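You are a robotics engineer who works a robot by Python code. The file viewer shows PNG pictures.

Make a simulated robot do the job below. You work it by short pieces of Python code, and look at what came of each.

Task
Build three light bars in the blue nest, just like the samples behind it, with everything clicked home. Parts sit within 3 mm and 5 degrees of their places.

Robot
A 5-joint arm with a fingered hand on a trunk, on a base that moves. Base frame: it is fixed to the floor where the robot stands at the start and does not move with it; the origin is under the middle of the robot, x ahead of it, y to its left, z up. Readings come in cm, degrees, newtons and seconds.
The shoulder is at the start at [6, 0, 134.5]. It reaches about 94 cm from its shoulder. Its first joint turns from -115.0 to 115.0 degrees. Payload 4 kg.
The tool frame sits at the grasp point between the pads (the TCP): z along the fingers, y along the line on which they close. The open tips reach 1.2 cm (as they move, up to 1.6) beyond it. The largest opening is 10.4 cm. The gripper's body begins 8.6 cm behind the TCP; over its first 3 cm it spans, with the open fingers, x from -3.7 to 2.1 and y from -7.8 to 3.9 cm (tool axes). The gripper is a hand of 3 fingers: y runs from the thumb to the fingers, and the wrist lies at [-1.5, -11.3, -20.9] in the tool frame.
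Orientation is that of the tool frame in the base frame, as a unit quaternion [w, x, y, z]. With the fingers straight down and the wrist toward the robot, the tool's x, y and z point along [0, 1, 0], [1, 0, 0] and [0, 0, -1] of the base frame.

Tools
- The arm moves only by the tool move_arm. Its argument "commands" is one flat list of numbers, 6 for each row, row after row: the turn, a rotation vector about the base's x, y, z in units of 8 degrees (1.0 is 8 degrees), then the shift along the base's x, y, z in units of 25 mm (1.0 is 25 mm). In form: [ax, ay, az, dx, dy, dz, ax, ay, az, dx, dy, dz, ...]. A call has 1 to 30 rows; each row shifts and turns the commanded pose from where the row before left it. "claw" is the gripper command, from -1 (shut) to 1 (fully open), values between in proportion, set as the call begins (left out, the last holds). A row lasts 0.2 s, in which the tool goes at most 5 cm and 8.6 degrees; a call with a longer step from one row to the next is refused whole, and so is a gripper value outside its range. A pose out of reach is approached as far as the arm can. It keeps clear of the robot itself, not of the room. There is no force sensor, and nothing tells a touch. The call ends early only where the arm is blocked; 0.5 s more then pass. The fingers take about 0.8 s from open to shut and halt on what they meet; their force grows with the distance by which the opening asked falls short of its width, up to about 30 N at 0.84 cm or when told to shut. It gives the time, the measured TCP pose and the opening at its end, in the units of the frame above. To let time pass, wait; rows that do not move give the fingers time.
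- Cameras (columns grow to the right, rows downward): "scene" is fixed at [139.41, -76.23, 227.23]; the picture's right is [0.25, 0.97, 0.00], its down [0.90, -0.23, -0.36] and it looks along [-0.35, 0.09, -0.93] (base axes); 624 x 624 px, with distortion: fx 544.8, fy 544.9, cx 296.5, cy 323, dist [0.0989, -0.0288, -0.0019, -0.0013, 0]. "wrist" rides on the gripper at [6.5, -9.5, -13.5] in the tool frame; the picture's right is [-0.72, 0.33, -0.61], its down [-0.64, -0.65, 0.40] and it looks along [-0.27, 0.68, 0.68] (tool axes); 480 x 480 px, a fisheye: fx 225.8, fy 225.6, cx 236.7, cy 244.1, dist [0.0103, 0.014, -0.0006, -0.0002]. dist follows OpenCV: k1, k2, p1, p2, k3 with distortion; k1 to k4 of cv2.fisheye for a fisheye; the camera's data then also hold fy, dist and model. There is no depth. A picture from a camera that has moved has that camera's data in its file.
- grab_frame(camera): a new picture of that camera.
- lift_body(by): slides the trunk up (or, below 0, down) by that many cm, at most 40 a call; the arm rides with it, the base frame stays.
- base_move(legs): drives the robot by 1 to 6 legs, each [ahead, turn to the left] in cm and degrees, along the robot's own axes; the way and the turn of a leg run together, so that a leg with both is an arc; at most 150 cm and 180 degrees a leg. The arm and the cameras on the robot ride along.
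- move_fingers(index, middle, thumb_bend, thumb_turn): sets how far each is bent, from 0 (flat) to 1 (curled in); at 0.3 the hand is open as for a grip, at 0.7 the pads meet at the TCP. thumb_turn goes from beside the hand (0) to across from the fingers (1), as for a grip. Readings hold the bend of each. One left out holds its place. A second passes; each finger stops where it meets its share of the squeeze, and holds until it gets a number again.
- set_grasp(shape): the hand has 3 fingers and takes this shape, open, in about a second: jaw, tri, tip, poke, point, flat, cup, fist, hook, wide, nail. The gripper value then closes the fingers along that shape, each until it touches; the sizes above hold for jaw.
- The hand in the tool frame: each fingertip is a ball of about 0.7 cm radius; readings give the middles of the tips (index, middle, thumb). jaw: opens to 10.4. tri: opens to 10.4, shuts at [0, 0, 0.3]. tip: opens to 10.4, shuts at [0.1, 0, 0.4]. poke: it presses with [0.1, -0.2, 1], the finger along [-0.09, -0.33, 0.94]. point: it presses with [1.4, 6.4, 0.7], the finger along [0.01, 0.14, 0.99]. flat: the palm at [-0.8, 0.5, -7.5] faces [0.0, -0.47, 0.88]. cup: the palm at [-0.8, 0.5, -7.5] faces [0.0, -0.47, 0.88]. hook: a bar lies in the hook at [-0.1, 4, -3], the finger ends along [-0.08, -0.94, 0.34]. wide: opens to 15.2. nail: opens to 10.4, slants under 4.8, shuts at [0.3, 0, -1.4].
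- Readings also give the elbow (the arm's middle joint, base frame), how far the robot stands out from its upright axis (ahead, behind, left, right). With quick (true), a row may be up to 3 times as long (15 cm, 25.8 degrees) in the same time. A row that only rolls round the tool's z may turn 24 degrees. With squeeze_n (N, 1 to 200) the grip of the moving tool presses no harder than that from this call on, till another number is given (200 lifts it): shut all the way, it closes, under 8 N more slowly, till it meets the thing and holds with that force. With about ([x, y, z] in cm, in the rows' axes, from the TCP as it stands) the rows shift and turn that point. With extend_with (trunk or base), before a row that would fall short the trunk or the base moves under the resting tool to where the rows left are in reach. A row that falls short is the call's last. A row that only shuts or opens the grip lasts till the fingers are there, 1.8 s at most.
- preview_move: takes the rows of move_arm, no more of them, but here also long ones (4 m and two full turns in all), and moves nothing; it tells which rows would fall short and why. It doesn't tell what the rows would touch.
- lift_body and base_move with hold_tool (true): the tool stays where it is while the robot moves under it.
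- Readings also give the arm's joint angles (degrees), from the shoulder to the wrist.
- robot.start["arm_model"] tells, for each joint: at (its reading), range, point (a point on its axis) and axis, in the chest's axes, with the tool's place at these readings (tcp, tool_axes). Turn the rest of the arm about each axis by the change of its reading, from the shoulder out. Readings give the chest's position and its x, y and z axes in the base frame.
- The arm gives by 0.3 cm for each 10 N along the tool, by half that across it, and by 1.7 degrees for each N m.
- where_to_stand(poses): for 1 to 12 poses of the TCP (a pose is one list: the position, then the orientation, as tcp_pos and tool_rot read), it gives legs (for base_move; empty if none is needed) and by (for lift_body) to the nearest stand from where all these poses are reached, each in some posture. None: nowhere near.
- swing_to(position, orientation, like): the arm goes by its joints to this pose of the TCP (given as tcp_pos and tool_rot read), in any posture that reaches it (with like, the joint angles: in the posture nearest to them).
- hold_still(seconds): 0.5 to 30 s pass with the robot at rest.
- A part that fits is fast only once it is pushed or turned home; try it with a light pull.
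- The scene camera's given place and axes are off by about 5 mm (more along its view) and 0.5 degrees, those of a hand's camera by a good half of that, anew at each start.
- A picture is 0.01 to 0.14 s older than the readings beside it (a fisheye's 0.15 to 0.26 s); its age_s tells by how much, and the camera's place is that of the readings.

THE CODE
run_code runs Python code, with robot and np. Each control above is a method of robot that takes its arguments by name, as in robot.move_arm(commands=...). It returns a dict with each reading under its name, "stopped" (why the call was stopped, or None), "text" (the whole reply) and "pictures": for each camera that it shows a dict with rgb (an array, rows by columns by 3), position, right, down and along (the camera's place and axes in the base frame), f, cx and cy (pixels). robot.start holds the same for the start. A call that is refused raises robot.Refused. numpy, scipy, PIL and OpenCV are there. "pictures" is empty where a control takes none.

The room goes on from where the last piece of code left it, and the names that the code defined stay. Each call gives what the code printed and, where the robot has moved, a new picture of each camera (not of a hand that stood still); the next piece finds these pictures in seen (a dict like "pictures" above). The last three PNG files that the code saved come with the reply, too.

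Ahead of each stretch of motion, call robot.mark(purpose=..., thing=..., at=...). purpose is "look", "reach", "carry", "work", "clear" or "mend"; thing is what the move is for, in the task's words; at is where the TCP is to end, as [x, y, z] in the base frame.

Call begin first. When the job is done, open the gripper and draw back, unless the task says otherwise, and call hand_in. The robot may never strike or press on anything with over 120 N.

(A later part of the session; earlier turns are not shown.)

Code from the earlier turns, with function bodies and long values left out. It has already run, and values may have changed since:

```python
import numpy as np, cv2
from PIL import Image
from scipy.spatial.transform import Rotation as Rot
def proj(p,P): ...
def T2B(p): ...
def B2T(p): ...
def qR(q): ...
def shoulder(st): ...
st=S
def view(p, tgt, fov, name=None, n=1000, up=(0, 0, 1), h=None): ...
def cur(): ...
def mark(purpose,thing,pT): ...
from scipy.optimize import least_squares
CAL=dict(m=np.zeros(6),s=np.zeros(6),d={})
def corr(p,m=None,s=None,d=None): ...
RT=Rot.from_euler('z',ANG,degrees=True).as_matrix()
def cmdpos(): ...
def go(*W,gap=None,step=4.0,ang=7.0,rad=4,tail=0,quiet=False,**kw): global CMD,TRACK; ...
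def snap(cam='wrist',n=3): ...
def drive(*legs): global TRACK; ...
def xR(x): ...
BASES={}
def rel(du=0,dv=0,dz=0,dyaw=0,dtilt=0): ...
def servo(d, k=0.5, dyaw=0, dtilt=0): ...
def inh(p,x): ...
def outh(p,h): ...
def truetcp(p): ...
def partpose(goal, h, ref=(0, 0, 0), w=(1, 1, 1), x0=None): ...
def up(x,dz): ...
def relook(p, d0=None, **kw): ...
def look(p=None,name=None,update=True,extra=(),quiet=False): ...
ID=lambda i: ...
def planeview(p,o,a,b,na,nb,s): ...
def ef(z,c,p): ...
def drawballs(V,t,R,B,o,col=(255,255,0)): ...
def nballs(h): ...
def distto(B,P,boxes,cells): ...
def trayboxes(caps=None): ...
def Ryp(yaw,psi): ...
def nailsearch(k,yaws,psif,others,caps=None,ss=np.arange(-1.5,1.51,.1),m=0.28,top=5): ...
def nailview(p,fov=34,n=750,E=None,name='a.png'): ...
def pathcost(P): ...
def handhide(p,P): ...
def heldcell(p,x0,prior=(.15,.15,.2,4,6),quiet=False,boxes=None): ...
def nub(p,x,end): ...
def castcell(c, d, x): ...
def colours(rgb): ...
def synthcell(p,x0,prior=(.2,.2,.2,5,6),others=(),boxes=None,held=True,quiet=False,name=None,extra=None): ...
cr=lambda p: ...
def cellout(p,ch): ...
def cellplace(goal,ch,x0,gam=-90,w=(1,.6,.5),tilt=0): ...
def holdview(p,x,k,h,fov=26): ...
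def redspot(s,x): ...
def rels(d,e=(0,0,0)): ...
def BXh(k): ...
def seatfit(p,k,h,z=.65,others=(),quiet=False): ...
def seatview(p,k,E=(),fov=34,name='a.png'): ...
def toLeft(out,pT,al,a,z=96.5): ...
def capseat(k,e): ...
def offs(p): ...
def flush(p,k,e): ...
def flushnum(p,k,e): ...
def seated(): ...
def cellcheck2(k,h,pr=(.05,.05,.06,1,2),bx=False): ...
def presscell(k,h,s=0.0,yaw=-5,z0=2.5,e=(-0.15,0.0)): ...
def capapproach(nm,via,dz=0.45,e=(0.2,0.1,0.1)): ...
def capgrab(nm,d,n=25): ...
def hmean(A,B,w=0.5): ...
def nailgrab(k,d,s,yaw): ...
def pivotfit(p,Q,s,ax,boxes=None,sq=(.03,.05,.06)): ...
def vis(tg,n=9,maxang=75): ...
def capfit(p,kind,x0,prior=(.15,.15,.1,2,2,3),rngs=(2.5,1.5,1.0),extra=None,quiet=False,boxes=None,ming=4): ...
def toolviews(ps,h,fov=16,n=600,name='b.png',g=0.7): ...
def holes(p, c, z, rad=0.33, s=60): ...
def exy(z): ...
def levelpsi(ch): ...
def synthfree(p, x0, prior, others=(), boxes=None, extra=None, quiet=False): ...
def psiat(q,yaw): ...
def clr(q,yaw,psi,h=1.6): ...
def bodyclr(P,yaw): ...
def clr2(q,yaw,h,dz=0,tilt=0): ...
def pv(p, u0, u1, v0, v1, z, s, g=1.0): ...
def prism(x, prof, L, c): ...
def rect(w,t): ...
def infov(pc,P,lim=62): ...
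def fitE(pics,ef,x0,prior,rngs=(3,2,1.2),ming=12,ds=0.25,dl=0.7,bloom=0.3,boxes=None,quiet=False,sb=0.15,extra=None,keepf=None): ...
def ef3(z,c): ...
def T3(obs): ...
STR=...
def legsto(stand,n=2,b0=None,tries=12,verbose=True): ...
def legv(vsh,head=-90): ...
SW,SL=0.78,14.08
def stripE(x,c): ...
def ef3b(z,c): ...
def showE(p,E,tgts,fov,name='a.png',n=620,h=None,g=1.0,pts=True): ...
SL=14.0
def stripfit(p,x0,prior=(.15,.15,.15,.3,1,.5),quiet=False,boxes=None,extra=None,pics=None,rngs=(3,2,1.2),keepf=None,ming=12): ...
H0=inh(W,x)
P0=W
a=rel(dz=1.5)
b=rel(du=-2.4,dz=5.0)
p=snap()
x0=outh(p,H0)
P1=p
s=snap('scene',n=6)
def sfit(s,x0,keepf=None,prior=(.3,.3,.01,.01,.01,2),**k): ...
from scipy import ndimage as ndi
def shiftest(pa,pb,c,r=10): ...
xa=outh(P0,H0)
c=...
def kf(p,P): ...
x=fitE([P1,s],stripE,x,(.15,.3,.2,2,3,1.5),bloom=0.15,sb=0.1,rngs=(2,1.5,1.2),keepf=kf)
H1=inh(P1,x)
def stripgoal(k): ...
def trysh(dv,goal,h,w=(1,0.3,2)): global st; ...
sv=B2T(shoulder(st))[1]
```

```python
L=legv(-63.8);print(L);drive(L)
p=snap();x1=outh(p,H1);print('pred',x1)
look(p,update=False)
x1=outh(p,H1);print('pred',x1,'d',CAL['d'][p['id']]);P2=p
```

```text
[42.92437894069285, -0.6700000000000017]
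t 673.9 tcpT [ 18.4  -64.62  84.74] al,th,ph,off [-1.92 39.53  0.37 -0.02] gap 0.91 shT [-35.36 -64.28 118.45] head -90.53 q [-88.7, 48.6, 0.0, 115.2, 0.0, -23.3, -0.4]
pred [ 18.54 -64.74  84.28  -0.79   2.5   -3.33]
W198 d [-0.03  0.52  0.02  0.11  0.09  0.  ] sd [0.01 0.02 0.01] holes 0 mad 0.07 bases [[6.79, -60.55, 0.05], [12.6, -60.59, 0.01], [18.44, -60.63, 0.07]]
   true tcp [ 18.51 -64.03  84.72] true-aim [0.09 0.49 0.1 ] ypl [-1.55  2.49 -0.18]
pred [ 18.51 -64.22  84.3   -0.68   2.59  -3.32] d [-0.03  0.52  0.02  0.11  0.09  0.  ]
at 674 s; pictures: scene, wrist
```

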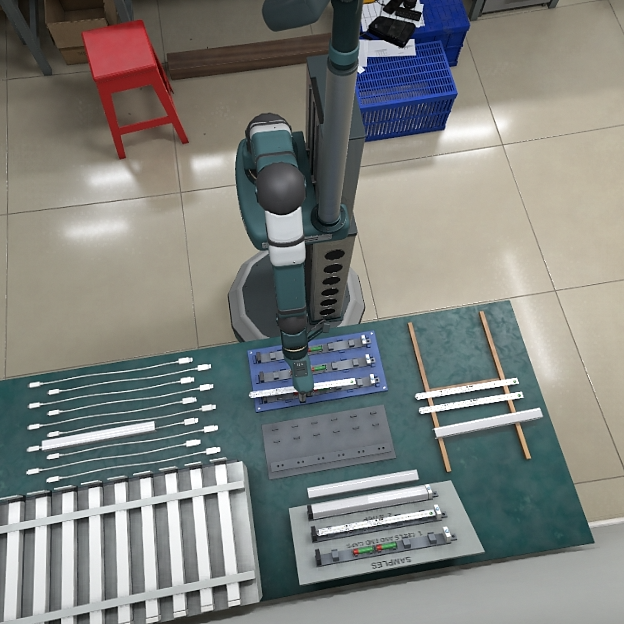

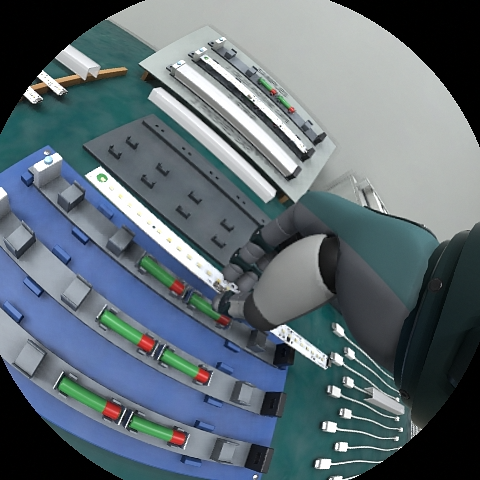

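```python
def hread(p,x):
    t=B2T(p['st']['tcp_pos']);R=RT.T@qR(p['st']['tool_rot']);return R.T@(x[:3]-t),R.T@xR(x)
g=stripgoal(2);q=partpose(up(g,1.75),hread(P2,x1),w=(1,0.3,2));print(q,partpose.err)
go(q,step=2.0,tail=2)
def stripnow(k,h,name='a.png',scene=True,upd_=False):
    p=snap();look(p,update=upd_);x0=outh(p,h)
    x=stripfit(p,x0,prior=(.03,.1,.03,.3,1.5,.12))
    g=stripgoal(k);g[:2]=p['bases'][k][:2]+[0,0.17];g[5]=p['bases'][k][5]
    print('pred',x0,'\nerr ',x-g);c=B2T(corr(p)['position'])
    for y in (-11.05,5.57,11.58): print('  at post',y,(x[:3]+xR(x)@[0,y-0.17,0])-(g[:3]+xR(g)@[0,y-0.17,0]))
    showE(p,stripE(x,c),[g[:3]+[0,11,0.5],g[:3]+[0,3,.5],g[:3]+[0,-12,0.5]],[30,35,22],n=500,name=name)
    return p,x,g
P3,x,g=stripnow(2,H1)
```

```text
[np.float64(18.301396540883566), np.float64(-60.81870962648596), np.float64(82.82348425090744), np.float64(42.15641043819263), np.float64(-0.48832609120296694)] [-0.1  -0.04 -0.02]
t 675.2 tcp [ 18.18 -60.9   82.89] yaw,tilt,lean [1.76 5.02 0.15] gap 0.91 rows 6 err [-0.12 -0.08  0.07] rot [-0.18  0.13  0.07]
W199 d [ 0.01 -0.11  0.09 -0.05 -0.03  0.03] sd [0.01 0.02 0.01] holes 0 mad 0.07 bases [[6.8, -60.54, 0.03], [12.59, -60.52, 0.03], [18.41, -60.53, 0.07]]
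   true tcp [ 18.27 -60.98  82.95] true-aim [-0.02 -0.16  0.13] ypl [1.71 4.97 0.17]
fit [ 18.28 -60.95  82.52  -2.01  -0.45   0.43] 
 sd [0.02 0.03 0.02 0.13 0.92 0.1 ] bloom [0.17] n [69] mad 0.15
pred [ 18.3  -61.16  82.53  -0.33   0.1   -0.04] 
err  [-0.14 -0.59  1.88 -2.01 -0.45  0.36]
  at post -11.05 [-0.07 -0.58  2.28]
  at post 5.57 [-0.17 -0.59  1.7 ]
  at post 11.58 [-0.21 -0.6   1.48]
at 675 s; pictures: scene, wrist, a.png
```

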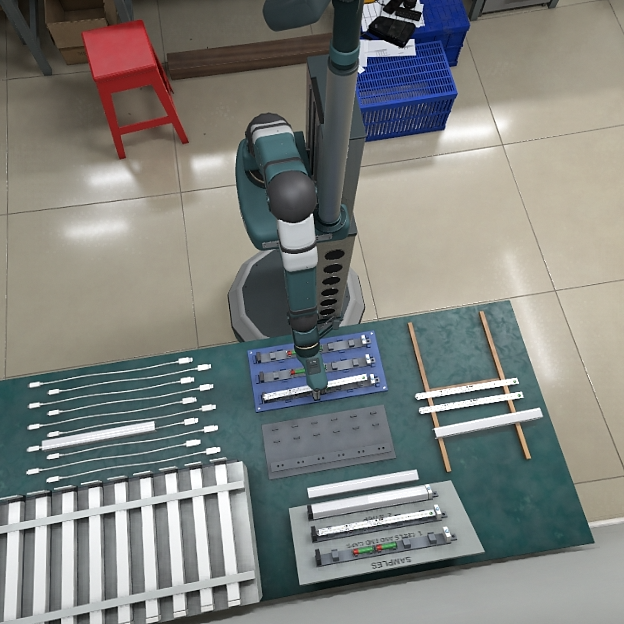

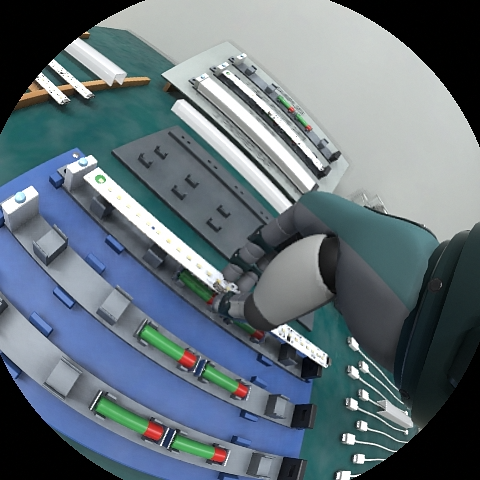

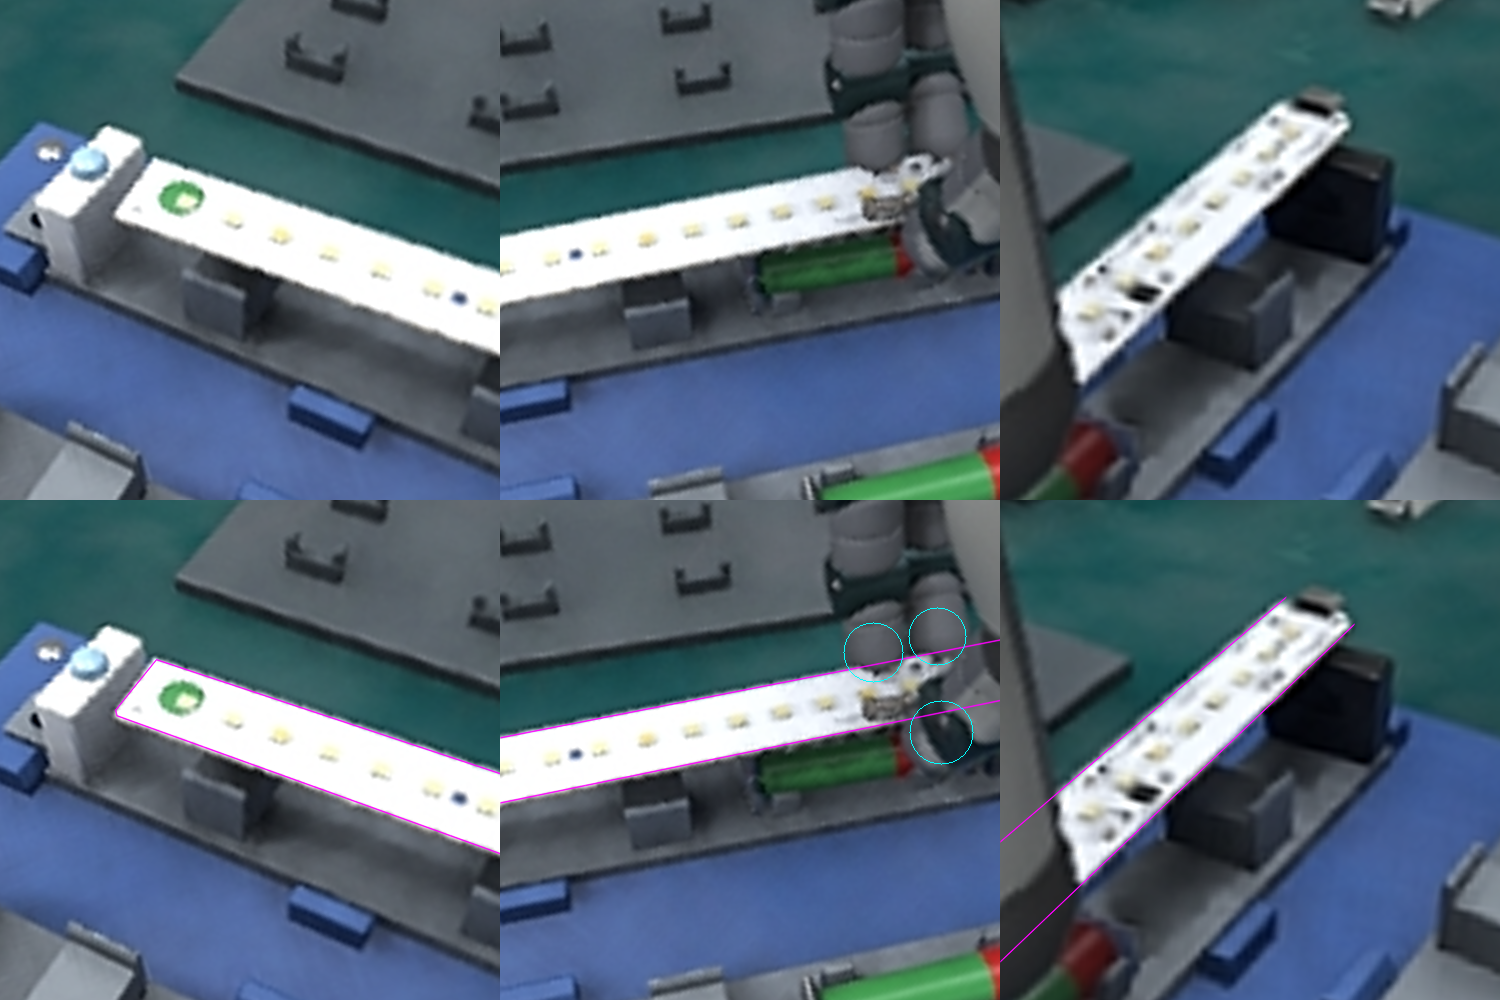

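```python
s=snap('scene',n=6)
def kf(p,P):
    if p['model']=='fisheye': return np.ones(len(P),bool)
    return abs(P[:,1]-P[:,1].mean())>4.5
xw=stripfit(P3,x,prior=(.05,.3,.05,2,3,1.5))
xj=fitE([P3,s],stripE,x,(.15,.3,.2,2,3,1.5),bloom=0.15,sb=0.1,rngs=(2,1.5,1.2),keepf=kf)
for pp in (P2,P3):
  for yv,r in((12.6,6),(6,4),(-13,4),(-8,4)):
    c=proj(corr(P0),T2B(xa[:3]+xR(xa)@[0,yv,0.08])).astype(np.float32);print(pp['id'],yv,c,shiftest(P1,pp,c,r))
print(st['fingertips'])
c=B2T(corr(P3)['position'])
showE(P3,stripE(xj,c),[g[:3]+[0,11,0.5],g[:3]+[0,3,.5],g[:3]+[0,-12,0.5]],[30,35,22],n=500)
showE(s,stripE(xj,B2T(corr(s)['position'])),[g[:3]+[0,-9,0.5],g[:3]+[0,9,.5]],[7,7],n=700,h=350,name='b.png')
```

```text
fit [ 18.29 -61.16  82.53  -0.49  -0.76   1.76] 
 sd [0.03 0.08 0.04 0.52 1.15 0.42] bloom [0.12] n [68] mad 0.09
fit [ 18.28 -61.22  82.54  -0.16  -0.14   2.03] 
 sd [0.01 0.02 0.02 0.09 1.03 0.07] bloom [0.16 0.09] n [68, 61] mad 0.09
W198 12.6 [107.14 178.75] [0.05 0.05 0.99]
W198 6 [170.89 238.53] [1.17 0.22 0.96]
W198 -13 [319.34 359.63] [1.18 0.07 0.91]
W198 -8 [291.93 339.  ] [ 0.39 -0.46  0.89]
W199 12.6 [107.14 178.75] [ 0.03 -0.91  1.  ]
W199 6 [170.89 238.53] [ 0.15 -0.92  0.96]
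W199 -13 [319.34 359.63] [-0.12 -0.13  0.91]
W199 -8 [291.93 339.  ] [ 0.91 -0.92  0.91]
[[0.51, 1.1, 0.45], [-1.07, 1.18, 0.41], [-0.09, -1.41, 0.27]]
at 675 s; pictures: a.png, b.png
```

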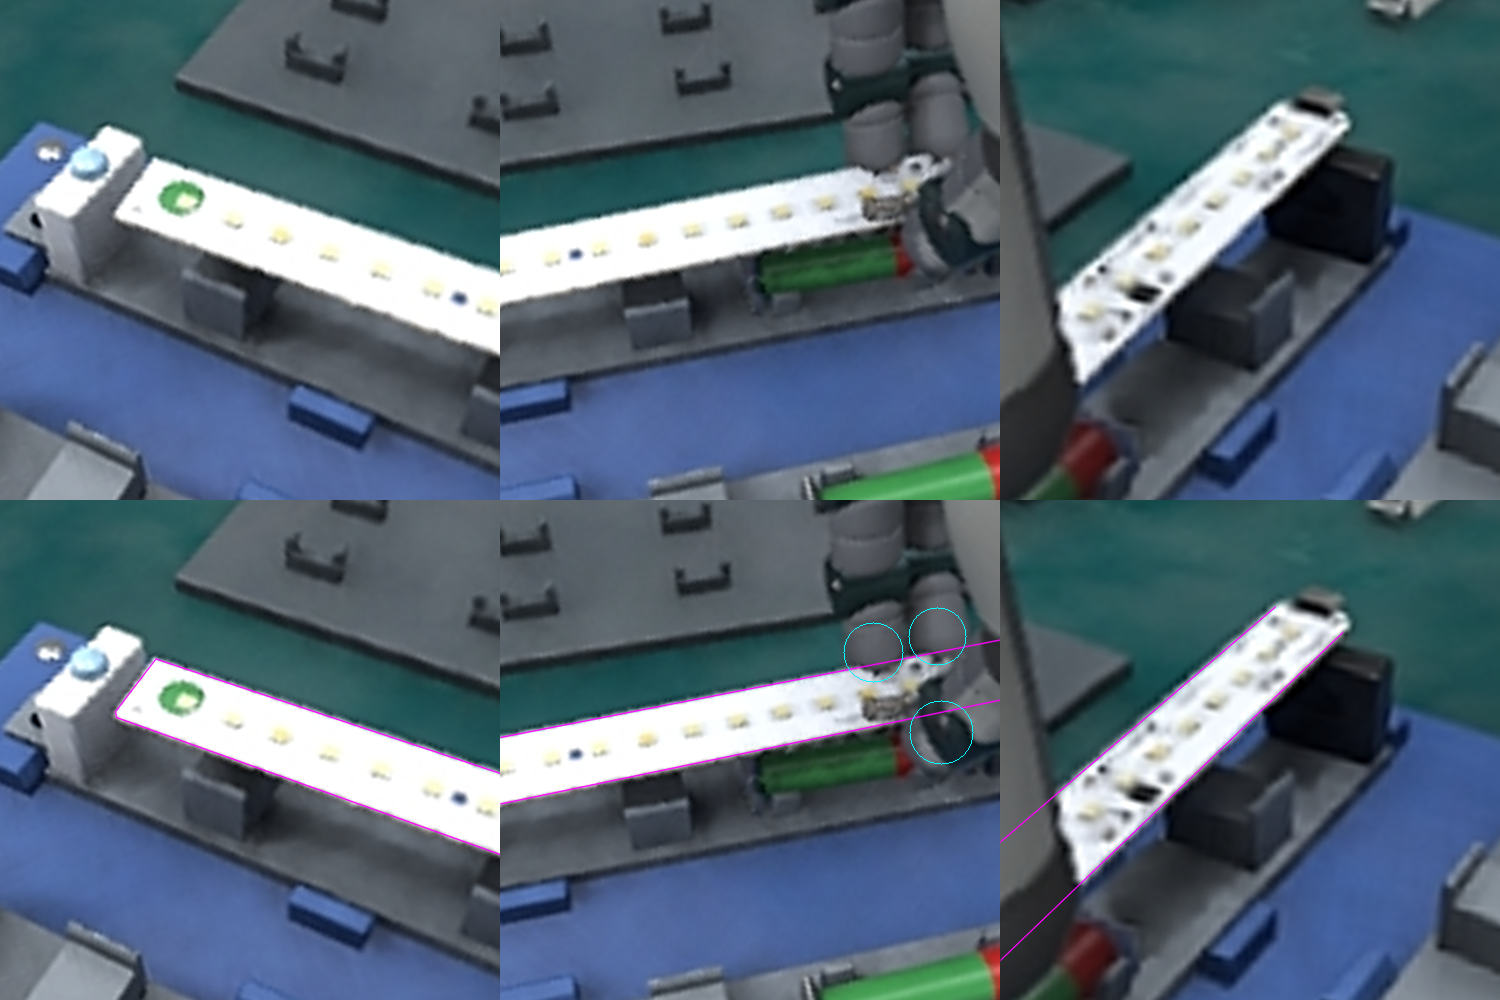

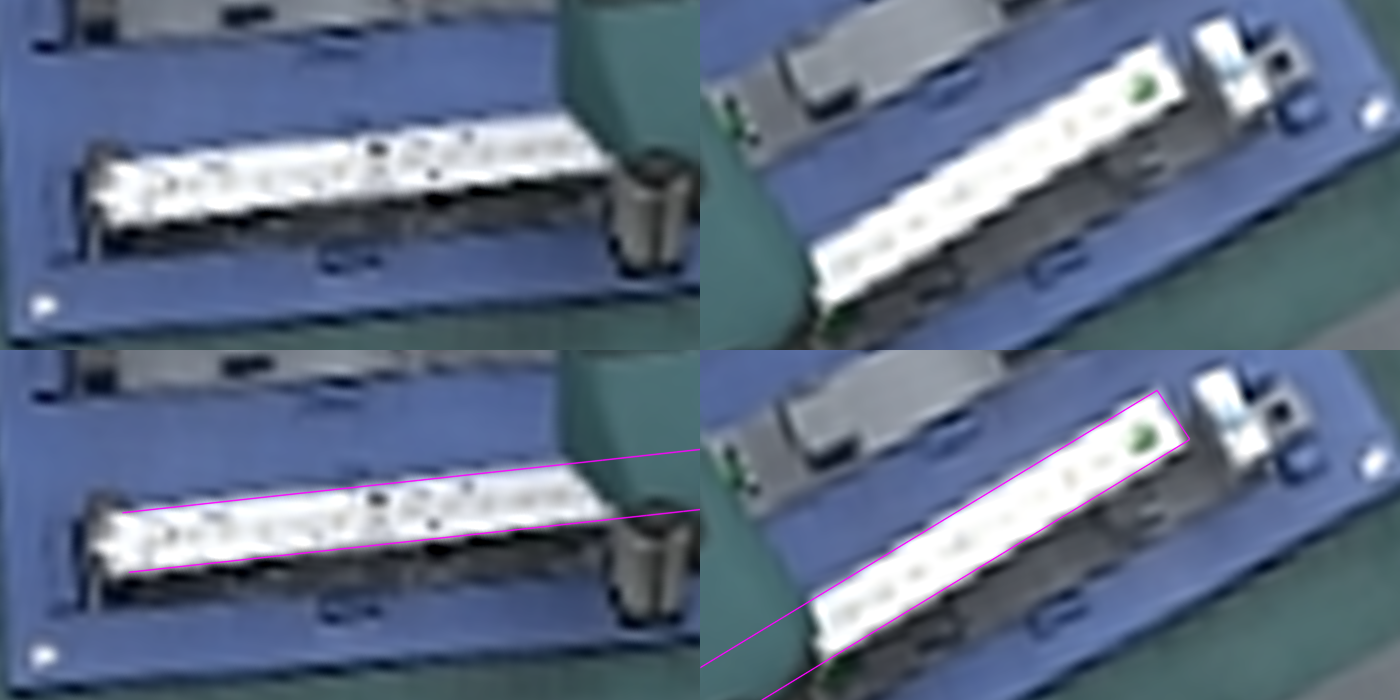

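```python
def haim(p,x):
    # part's pose relative to the aimed hand pose (following errors taken to stay by half)
    t=0.5*(B2T(p['st']['tcp_pos'])+B2T(cmdpos()));R=RT.T@qR(p['st']['tool_rot']);return R.T@(x[:3]-t),R.T@xR(x)
xj[4]=0
H2=inh(P3,xj)
q=partpose(up(g,1.8),haim(P3,xj),w=(0.05,0.3,2));print(np.round(q,2),partpose.err)
go(q,step=2.0,tail=2)
def stripnow(k,h,name='a.png',upd_=False,prior=(.15,.3,.15,2,2,1.5)):
    p=snap();look(p,update=upd_);x0=outh(p,h);s=snap('scene',n=6)
    g=stripgoal(k);g[:2]=p['bases'][k][:2]+[0,0.17];g[5]=p['bases'][k][5]
    xw=stripfit(p,x0,prior=(.05,.3,.05,2,3,1.5),quiet=True)
    x=fitE([p,s],stripE,xw,prior,bloom=0.15,sb=0.1,rngs=(2,1.5,1.2),keepf=kf)
    print('pred-g',x0-g,'\nwrist-g',xw-g,'\nerr ',x-g,'tips',st['fingertips']);c=B2T(corr(p)['position'])
    for y in (-11.05,5.57,11.58): print('  at post',y,(x[:3]+xR(x)@[0,y-0.17,0])-(g[:3]+xR(g)@[0,y-0.17,0]))
    showE(p,stripE(x,c),[g[:3]+[0,11,0.5],g[:3]+[0,3,.5],g[:3]+[0,-12,0.5]],[30,35,22],n=500,name=name)
    return p,x,g
P4,x,g=stripnow(2,H2)
```

```text
[ 18.38 -60.    82.77  42.08  -3.7 ] [2.17 0.   0.  ]
t 675.9 tcp [ 18.38 -60.11  82.75] yaw,tilt,lean [-0.53  4.75  2.51] gap 0.89 rows 3 err [ 0.   -0.1  -0.02] rot [ 0.03  0.27 -0.13]
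W201 d [ 0.09  0.03  0.07 -0.15 -0.03  0.27] sd [0.01 0.02 0.01] holes 0 mad 0.07 bases [[6.8, -60.53, 0.02], [12.59, -60.52, 0.01], [18.42, -60.54, 0.06]]
   true tcp [ 18.32 -60.14  82.89] true-aim [-0.05 -0.13  0.11] ypl [-0.27  4.83  2.32]
fit [ 18.31 -60.35  82.48   1.8   -0.65   0.08] 
 sd [0.01 0.03 0.02 0.1  1.02 0.07] bloom [0.16 0.11] n [64, 60] mad 0.09
pred-g [-0.1  -0.01  1.83  1.99  0.14  0.16] 
wrist-g [-0.1  -0.02  1.83  2.15 -0.59  0.31] 
err  [-0.11  0.01  1.84  1.8  -0.65  0.02] tips [[0.51, 1.1, 0.45], [-1.07, 1.18, 0.41], [-0.09, -1.41, 0.27]]
  at post -11.05 [-0.1   0.02  1.49]
  at post 5.57 [-0.11  0.01  2.01]
  at post 11.58 [-0.12  0.01  2.2 ]
at 676 s; pictures: scene, wrist, a.png
```

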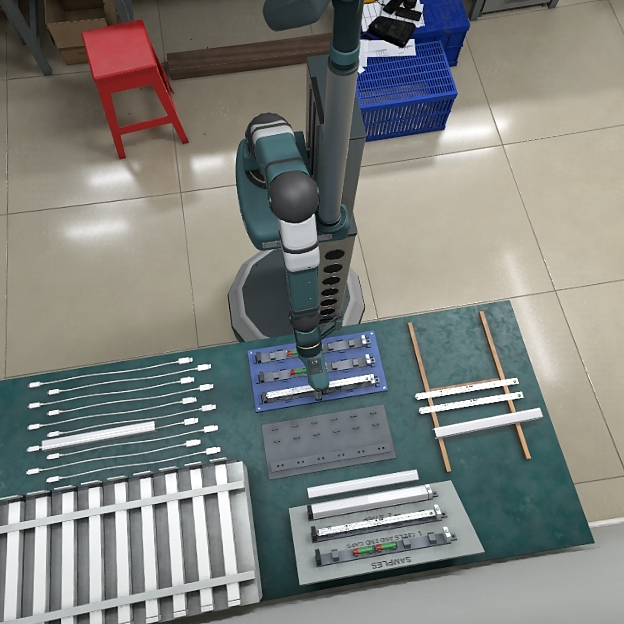

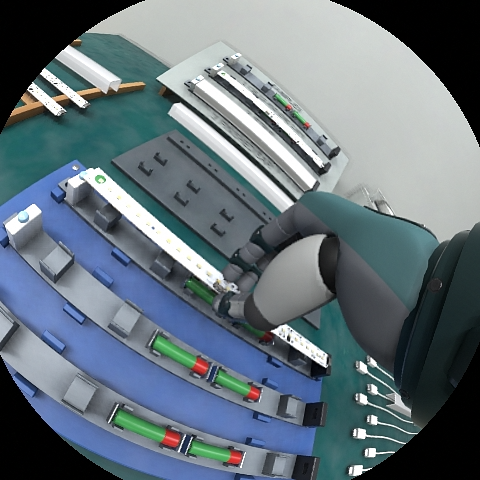

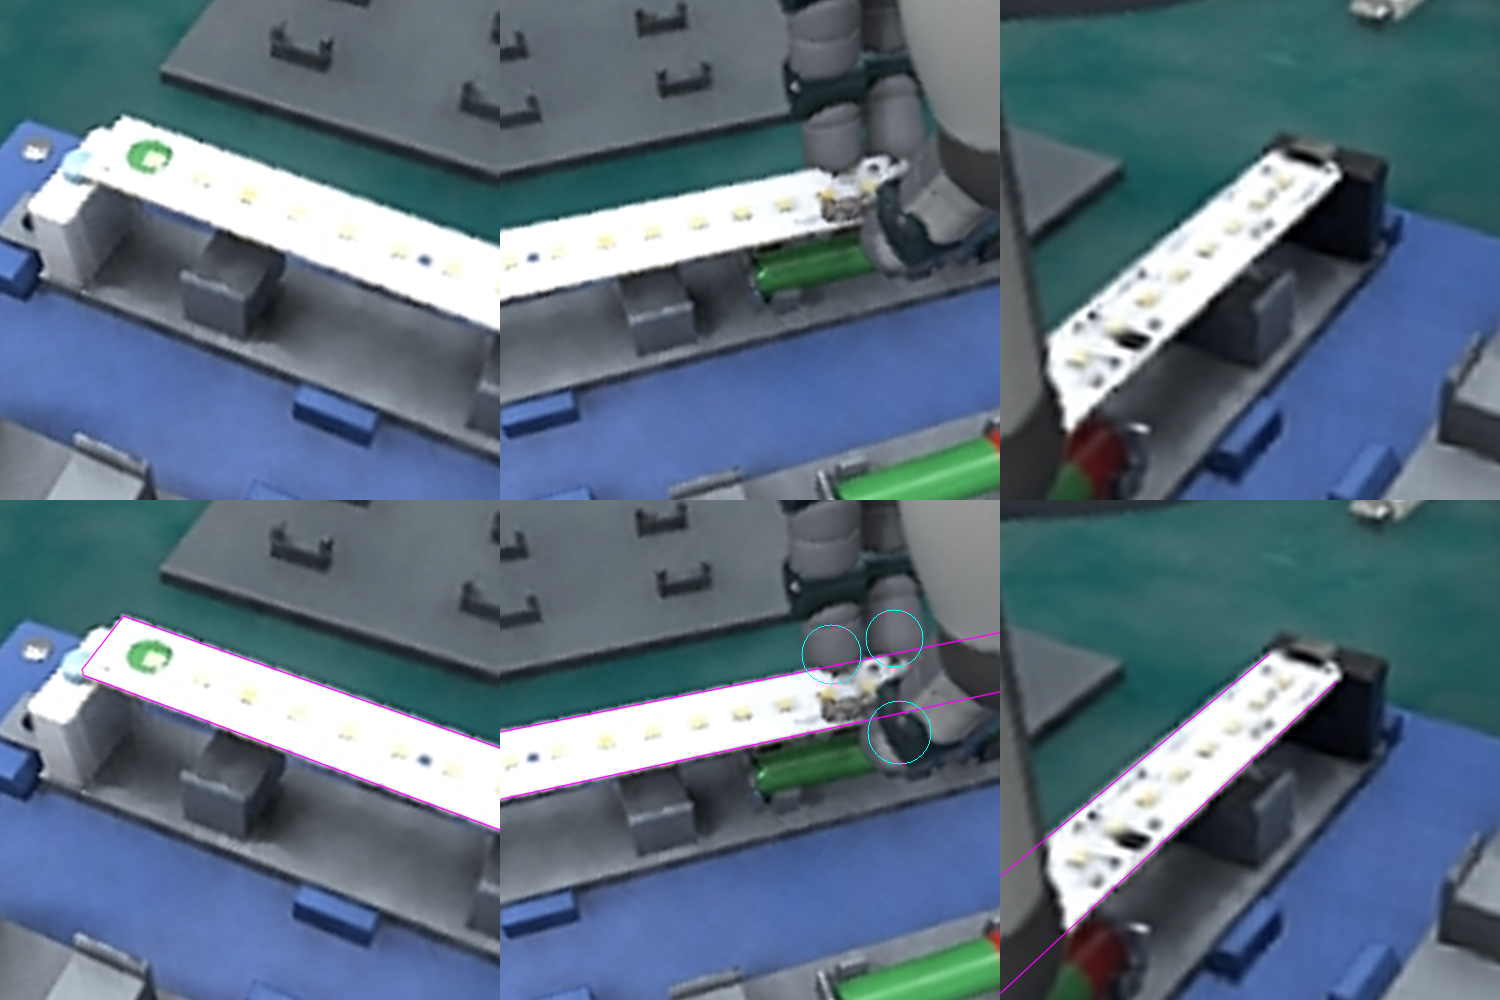

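```python
H3=inh(P4,x)
go(servo([0.11,0,-0.7]),step=1.0,tail=2)
P5,x,g=stripnow(2,H3)
```

```text
t 676.6 tcp [ 18.35 -60.25  82.12] yaw,tilt,lean [-0.37  4.92  2.35] gap 0.82 rows 3 err [-0.14 -0.19  0.06] rot [-0.1   0.09  0.03]
W203 d [-0.02  0.01 -0.05  0.04  0.02  0.05] sd [0.01 0.02 0.01] holes 0 mad 0.06 bases [[6.8, -60.54, 0.05], [12.59, -60.54, 0.02], [18.42, -60.53, 0.06]]
   true tcp [ 18.46 -60.12  82.16] true-aim [-0.03 -0.06  0.1 ] ypl [-0.4   4.78  2.43]
fit [ 18.42 -60.37  81.73   1.86  -1.28   0.04] 
 sd [0.01 0.03 0.02 0.1  1.   0.07] bloom [0.18 0.1 ] n [65, 59] mad 0.08
pred-g [ 0.02  0.03  1.11  1.91 -0.6  -0.09] 
wrist-g [-0.    0.02  1.09  1.84 -1.43 -0.03] 
err  [-0.   -0.    1.09  1.86 -1.28 -0.02] tips [[0.51, 1.1, 0.45], [-1.07, 1.18, 0.41], [-0.09, -1.41, 0.27]]
  at post -11.05 [-0.    0.    0.73]
  at post 5.57 [-0.   -0.01  1.27]
  at post 11.58 [-0.   -0.01  1.46]
at 677 s; pictures: scene, wrist, a.png
```

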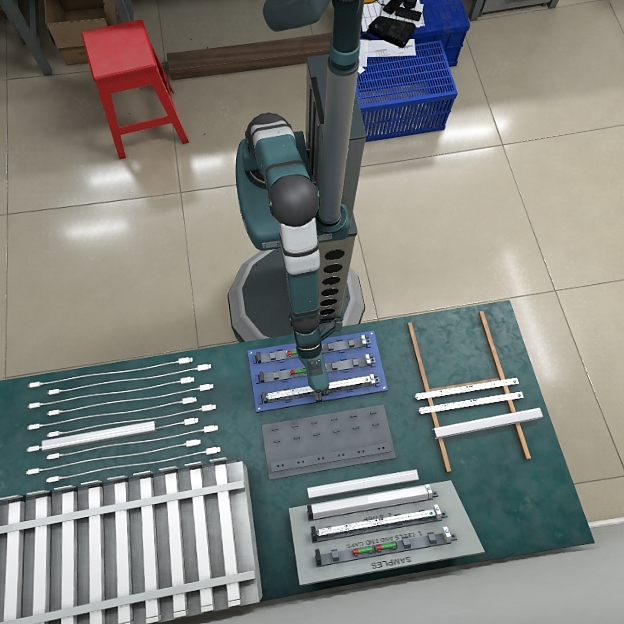

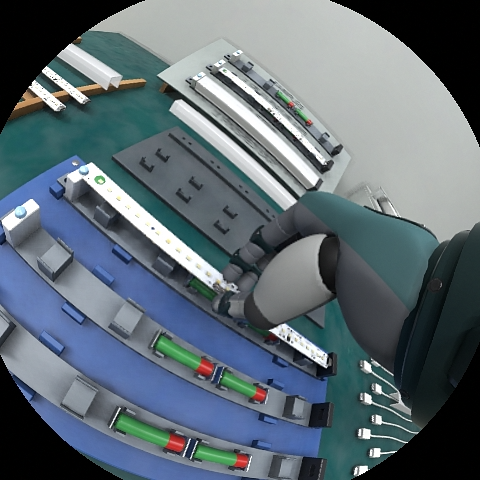

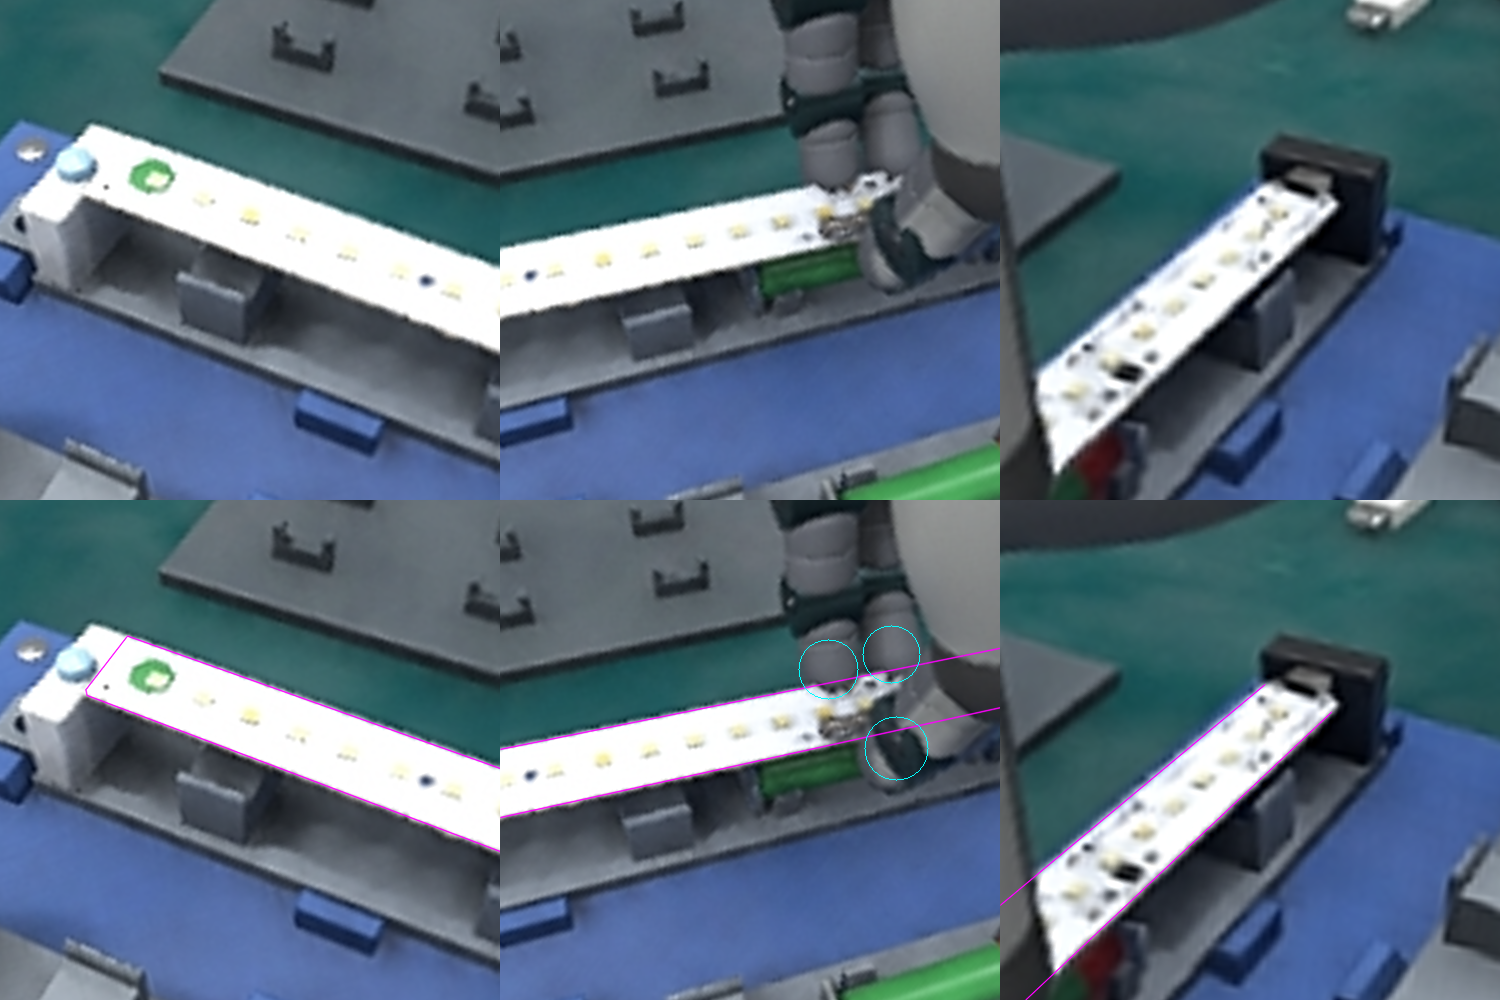

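```python
H4=inh(P5,x)
go(rel(dz=-1.15),step=0.4,tail=2)
P6,x,g=stripnow(2,H4)
```

```text
t 678.3 tcp [ 18.49 -60.14  81.29] yaw,tilt,lean [-0.53  4.83  2.43] gap 0.7 rows 6 err [ 0.   -0.08  0.38] rot [-0.    0.18 -0.13]
W205 d [-0.01  0.01  0.03  0.05 -0.05  0.09] sd [0.01 0.02 0.01] holes 0 mad 0.06 bases [[6.8, -60.53, 0.05], [12.59, -60.53, 0.02], [18.45, -60.54, -0.07]]
   true tcp [ 18.54 -60.13  81.17] true-aim [ 0.04 -0.08  0.25] ypl [-0.43  4.9   2.53]
fit [ 18.83 -60.71  80.6    3.28   3.69   1.15] 
 sd [0.02 0.07 0.03 0.19 1.31 0.16] bloom [0.08 0.16] n [19, 33] mad 0.31
pred-g [ 0.05 -0.01  0.1   1.96 -1.4   0.09] 
wrist-g [ 0.13 -0.08  0.16  3.45  1.18  1.51] 
err  [ 0.38 -0.34 -0.04  3.28  3.69  1.22] tips [[0.63, 0.3, 0.27], [-1.16, 0.93, 0.31], [0.2, -0.62, 0.09]]
  at post -11.05 [ 0.6  -0.32 -0.68]
  at post 5.57 [ 0.28 -0.35  0.28]
  at post 11.58 [ 0.16 -0.36  0.62]
at 679 s; pictures: scene, wrist, a.png
```

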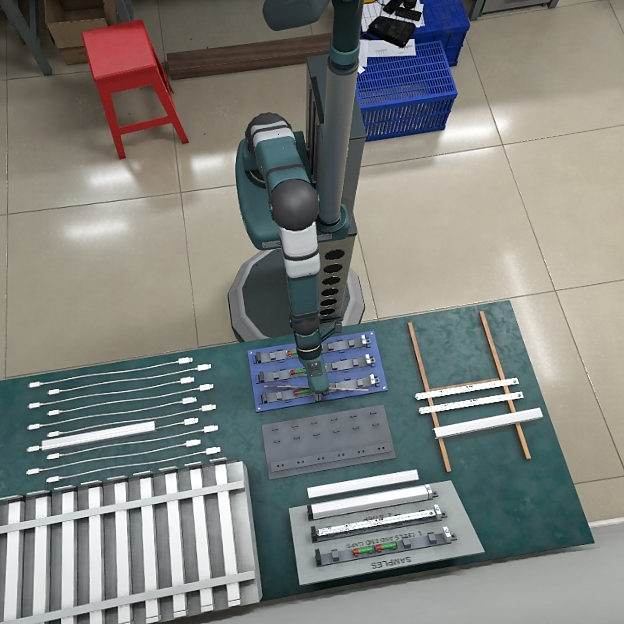

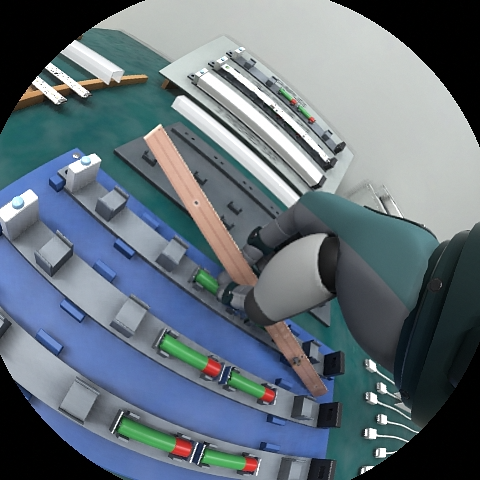

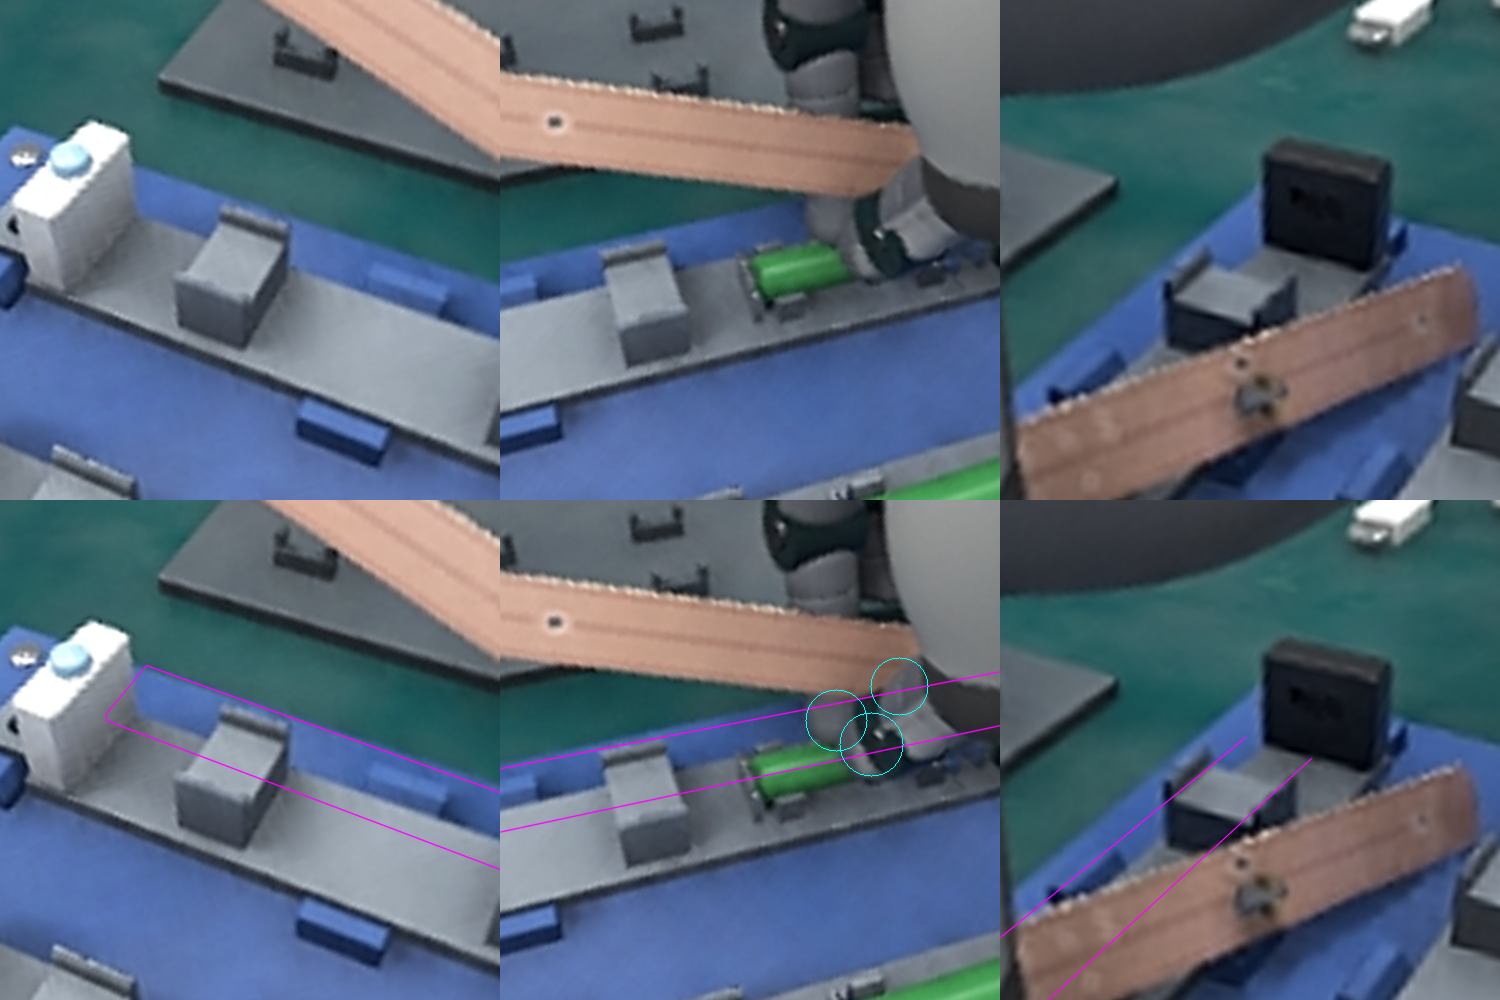

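```python
s=snap('scene',n=8);S6=s
t,R=truetcp(P6);print(t,st['bend'],st['fingertips'],st['finger_gap'])
V=view(corr(P6),t+[0,0,1],110,n=1100);Image.fromarray(V['rgb']).save('a.png')
V=view(corr(P6),t+[0,0,1],35,n=900);Image.fromarray(((V['rgb']/255.)**0.7*255).astype(np.uint8)).save('b.png')
V=view(corr(s),t,15,n=1300,h=700);Image.fromarray(V['rgb']).save('c.png')
```

```text
[ 18.54 -60.13  81.17] [0.72, 0.69, 0.68, 1.0] [[0.63, 0.3, 0.27], [-1.16, 0.93, 0.31], [0.2, -0.62, 0.09]] 0.7
at 679 s; pictures: a.png, b.png, c.png
```

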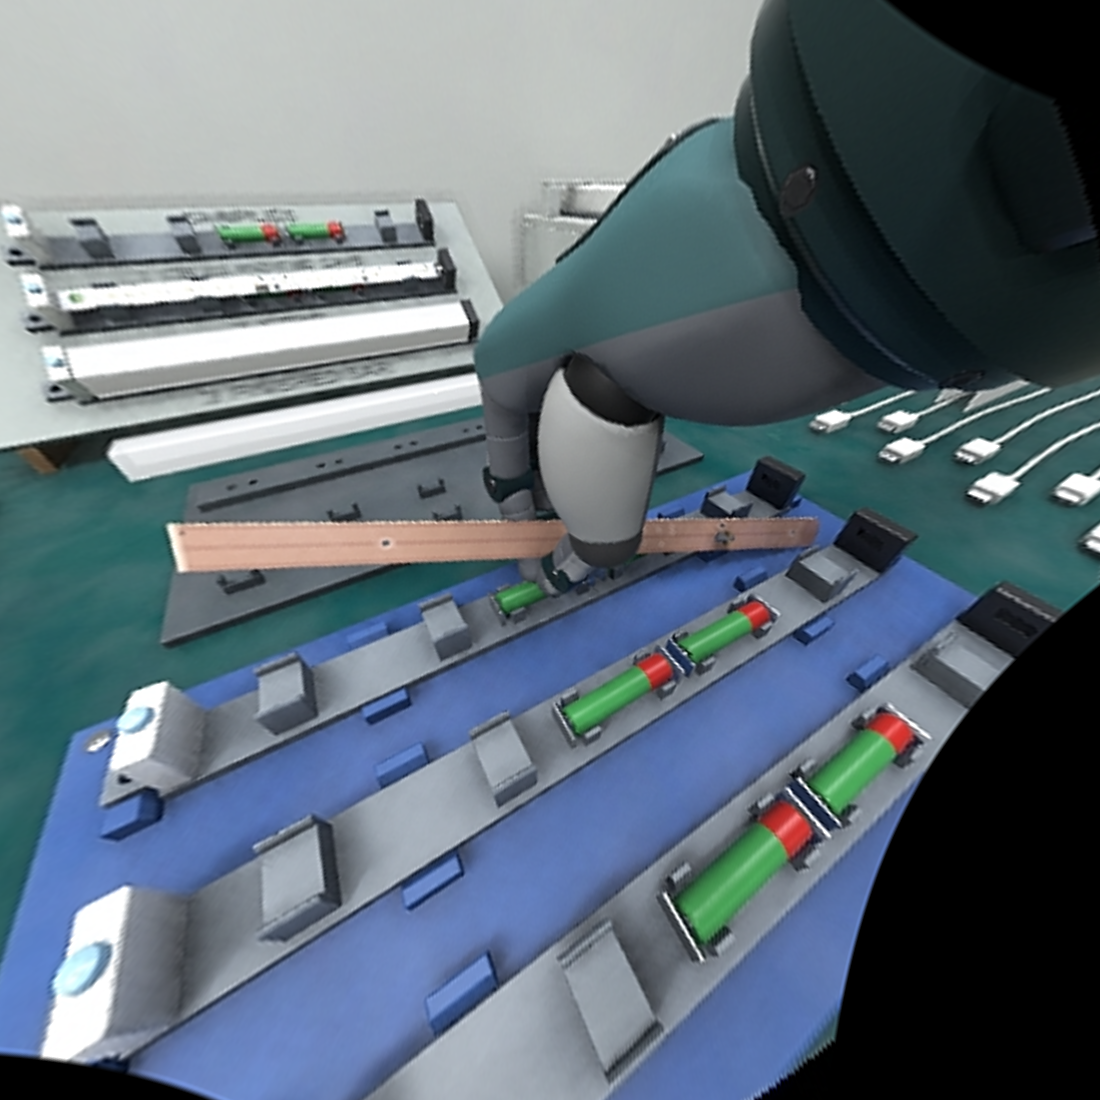

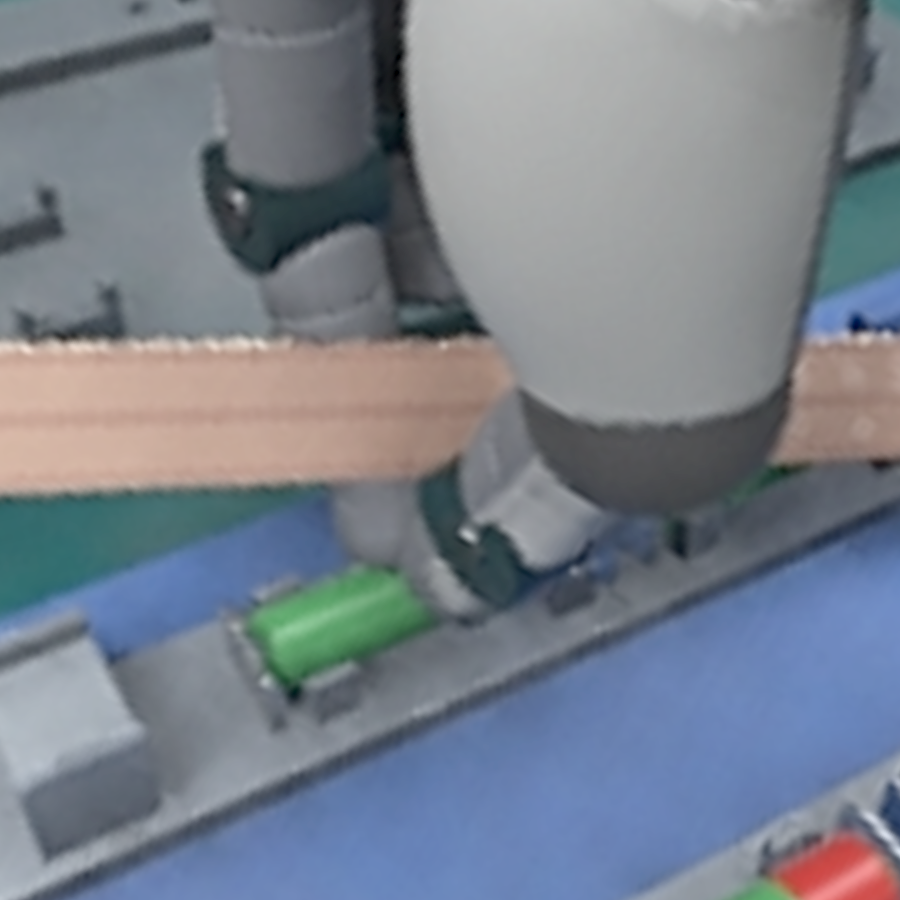

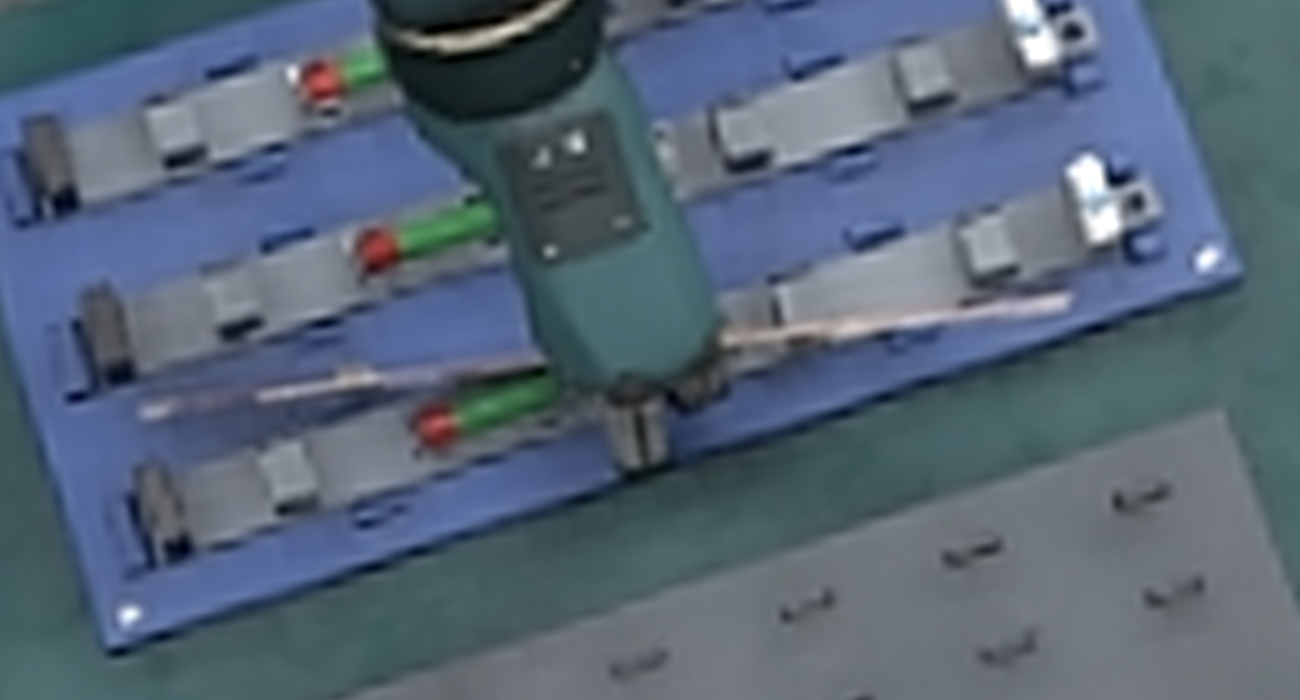

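```python
def ray(V,uv):
    d=V['along']+(uv[0]-V['cx'])/V['f']*V['right']+(uv[1]-V['cy'])/V['f']*V['down'];return B2T(V['position']),RT.T@d/np.linalg.norm(d)
Va=view(corr(P6),t+[0,0,1],110,n=1100);Vs=view(corr(S6),t,15,n=1300,h=700)
obs=[(Va,(167,523),(-SW,SL)),(Va,(176,572),(SW,SL)),(Va,(818,519),(-SW,-SL)),(Va,(812,546),(SW,-SL)),(Vs,(1070,298),(0,SL)),(Vs,(143,412),(0,-SL))]
def Rypr(y,p_,r): return Rot.from_euler('ZXY',[y,p_,r],degrees=True).as_matrix()
def f(z):
    R_=Rypr(*z[3:]);return np.concatenate([(proj(V,T2B(z[:3]+R_@[a,b,0]))-uv)*(1 if V is Va else .4) for V,uv,(a,b) in obs])
r=least_squares(f,[18.4,-60.4,82.5,-8,5,110]);print(r.x,r.fun.round(1))
z=r.x;R_=Rypr(*z[3:]);xf=np.r_[z[:3],np.degrees(Rot.from_matrix(R_).as_rotvec())]
for a in(-SW,SW):
  for b in(-SL,0,SL): print(a,b,z[:3]+R_@[a,b,0])
t,R=truetcp(P6)
print('in tool',R.T@(z[:3]-t),R.T@R_)
for a in(-SW,SW): print('edge in tool',R.T@(z[:3]+R_@[a,0,0]-t))
showE(P6,prism(xf,rect(SW,.08),SL,B2T(corr(P6)['position'])),[z[:3]+R_@[0,11,0],z[:3],z[:3]+R_@[0,-11,0]],[30,35,22],n=500)
```

```text
[ 18.25 -61.42  82.55 -14.43  11.31 118.69] [ 1.5  0.1  1.4 -1.2 -1.5 -1.9 -1.2 -1.  -1.5 -4.7  7.  -5.7]
-0.78 -14.0 [ 15.16 -74.94  80.47]
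-0.78 0 [ 18.58 -61.64  83.22]
-0.78 14.0 [ 22.   -48.35  85.96]
0.78 -14.0 [ 14.5  -74.49  79.13]
0.78 0 [ 17.92 -61.2   81.87]
0.78 14.0 [ 21.34 -47.9   84.62]
in tool [-1.23 -0.16 -1.45] [[ 0.25  0.96 -0.14]
 [-0.5   0.25  0.83]
 [ 0.83 -0.13  0.54]]
edge in tool [-1.42  0.23 -2.1 ]
edge in tool [-1.03 -0.54 -0.8 ]
at 679 s; pictures: a.png
```

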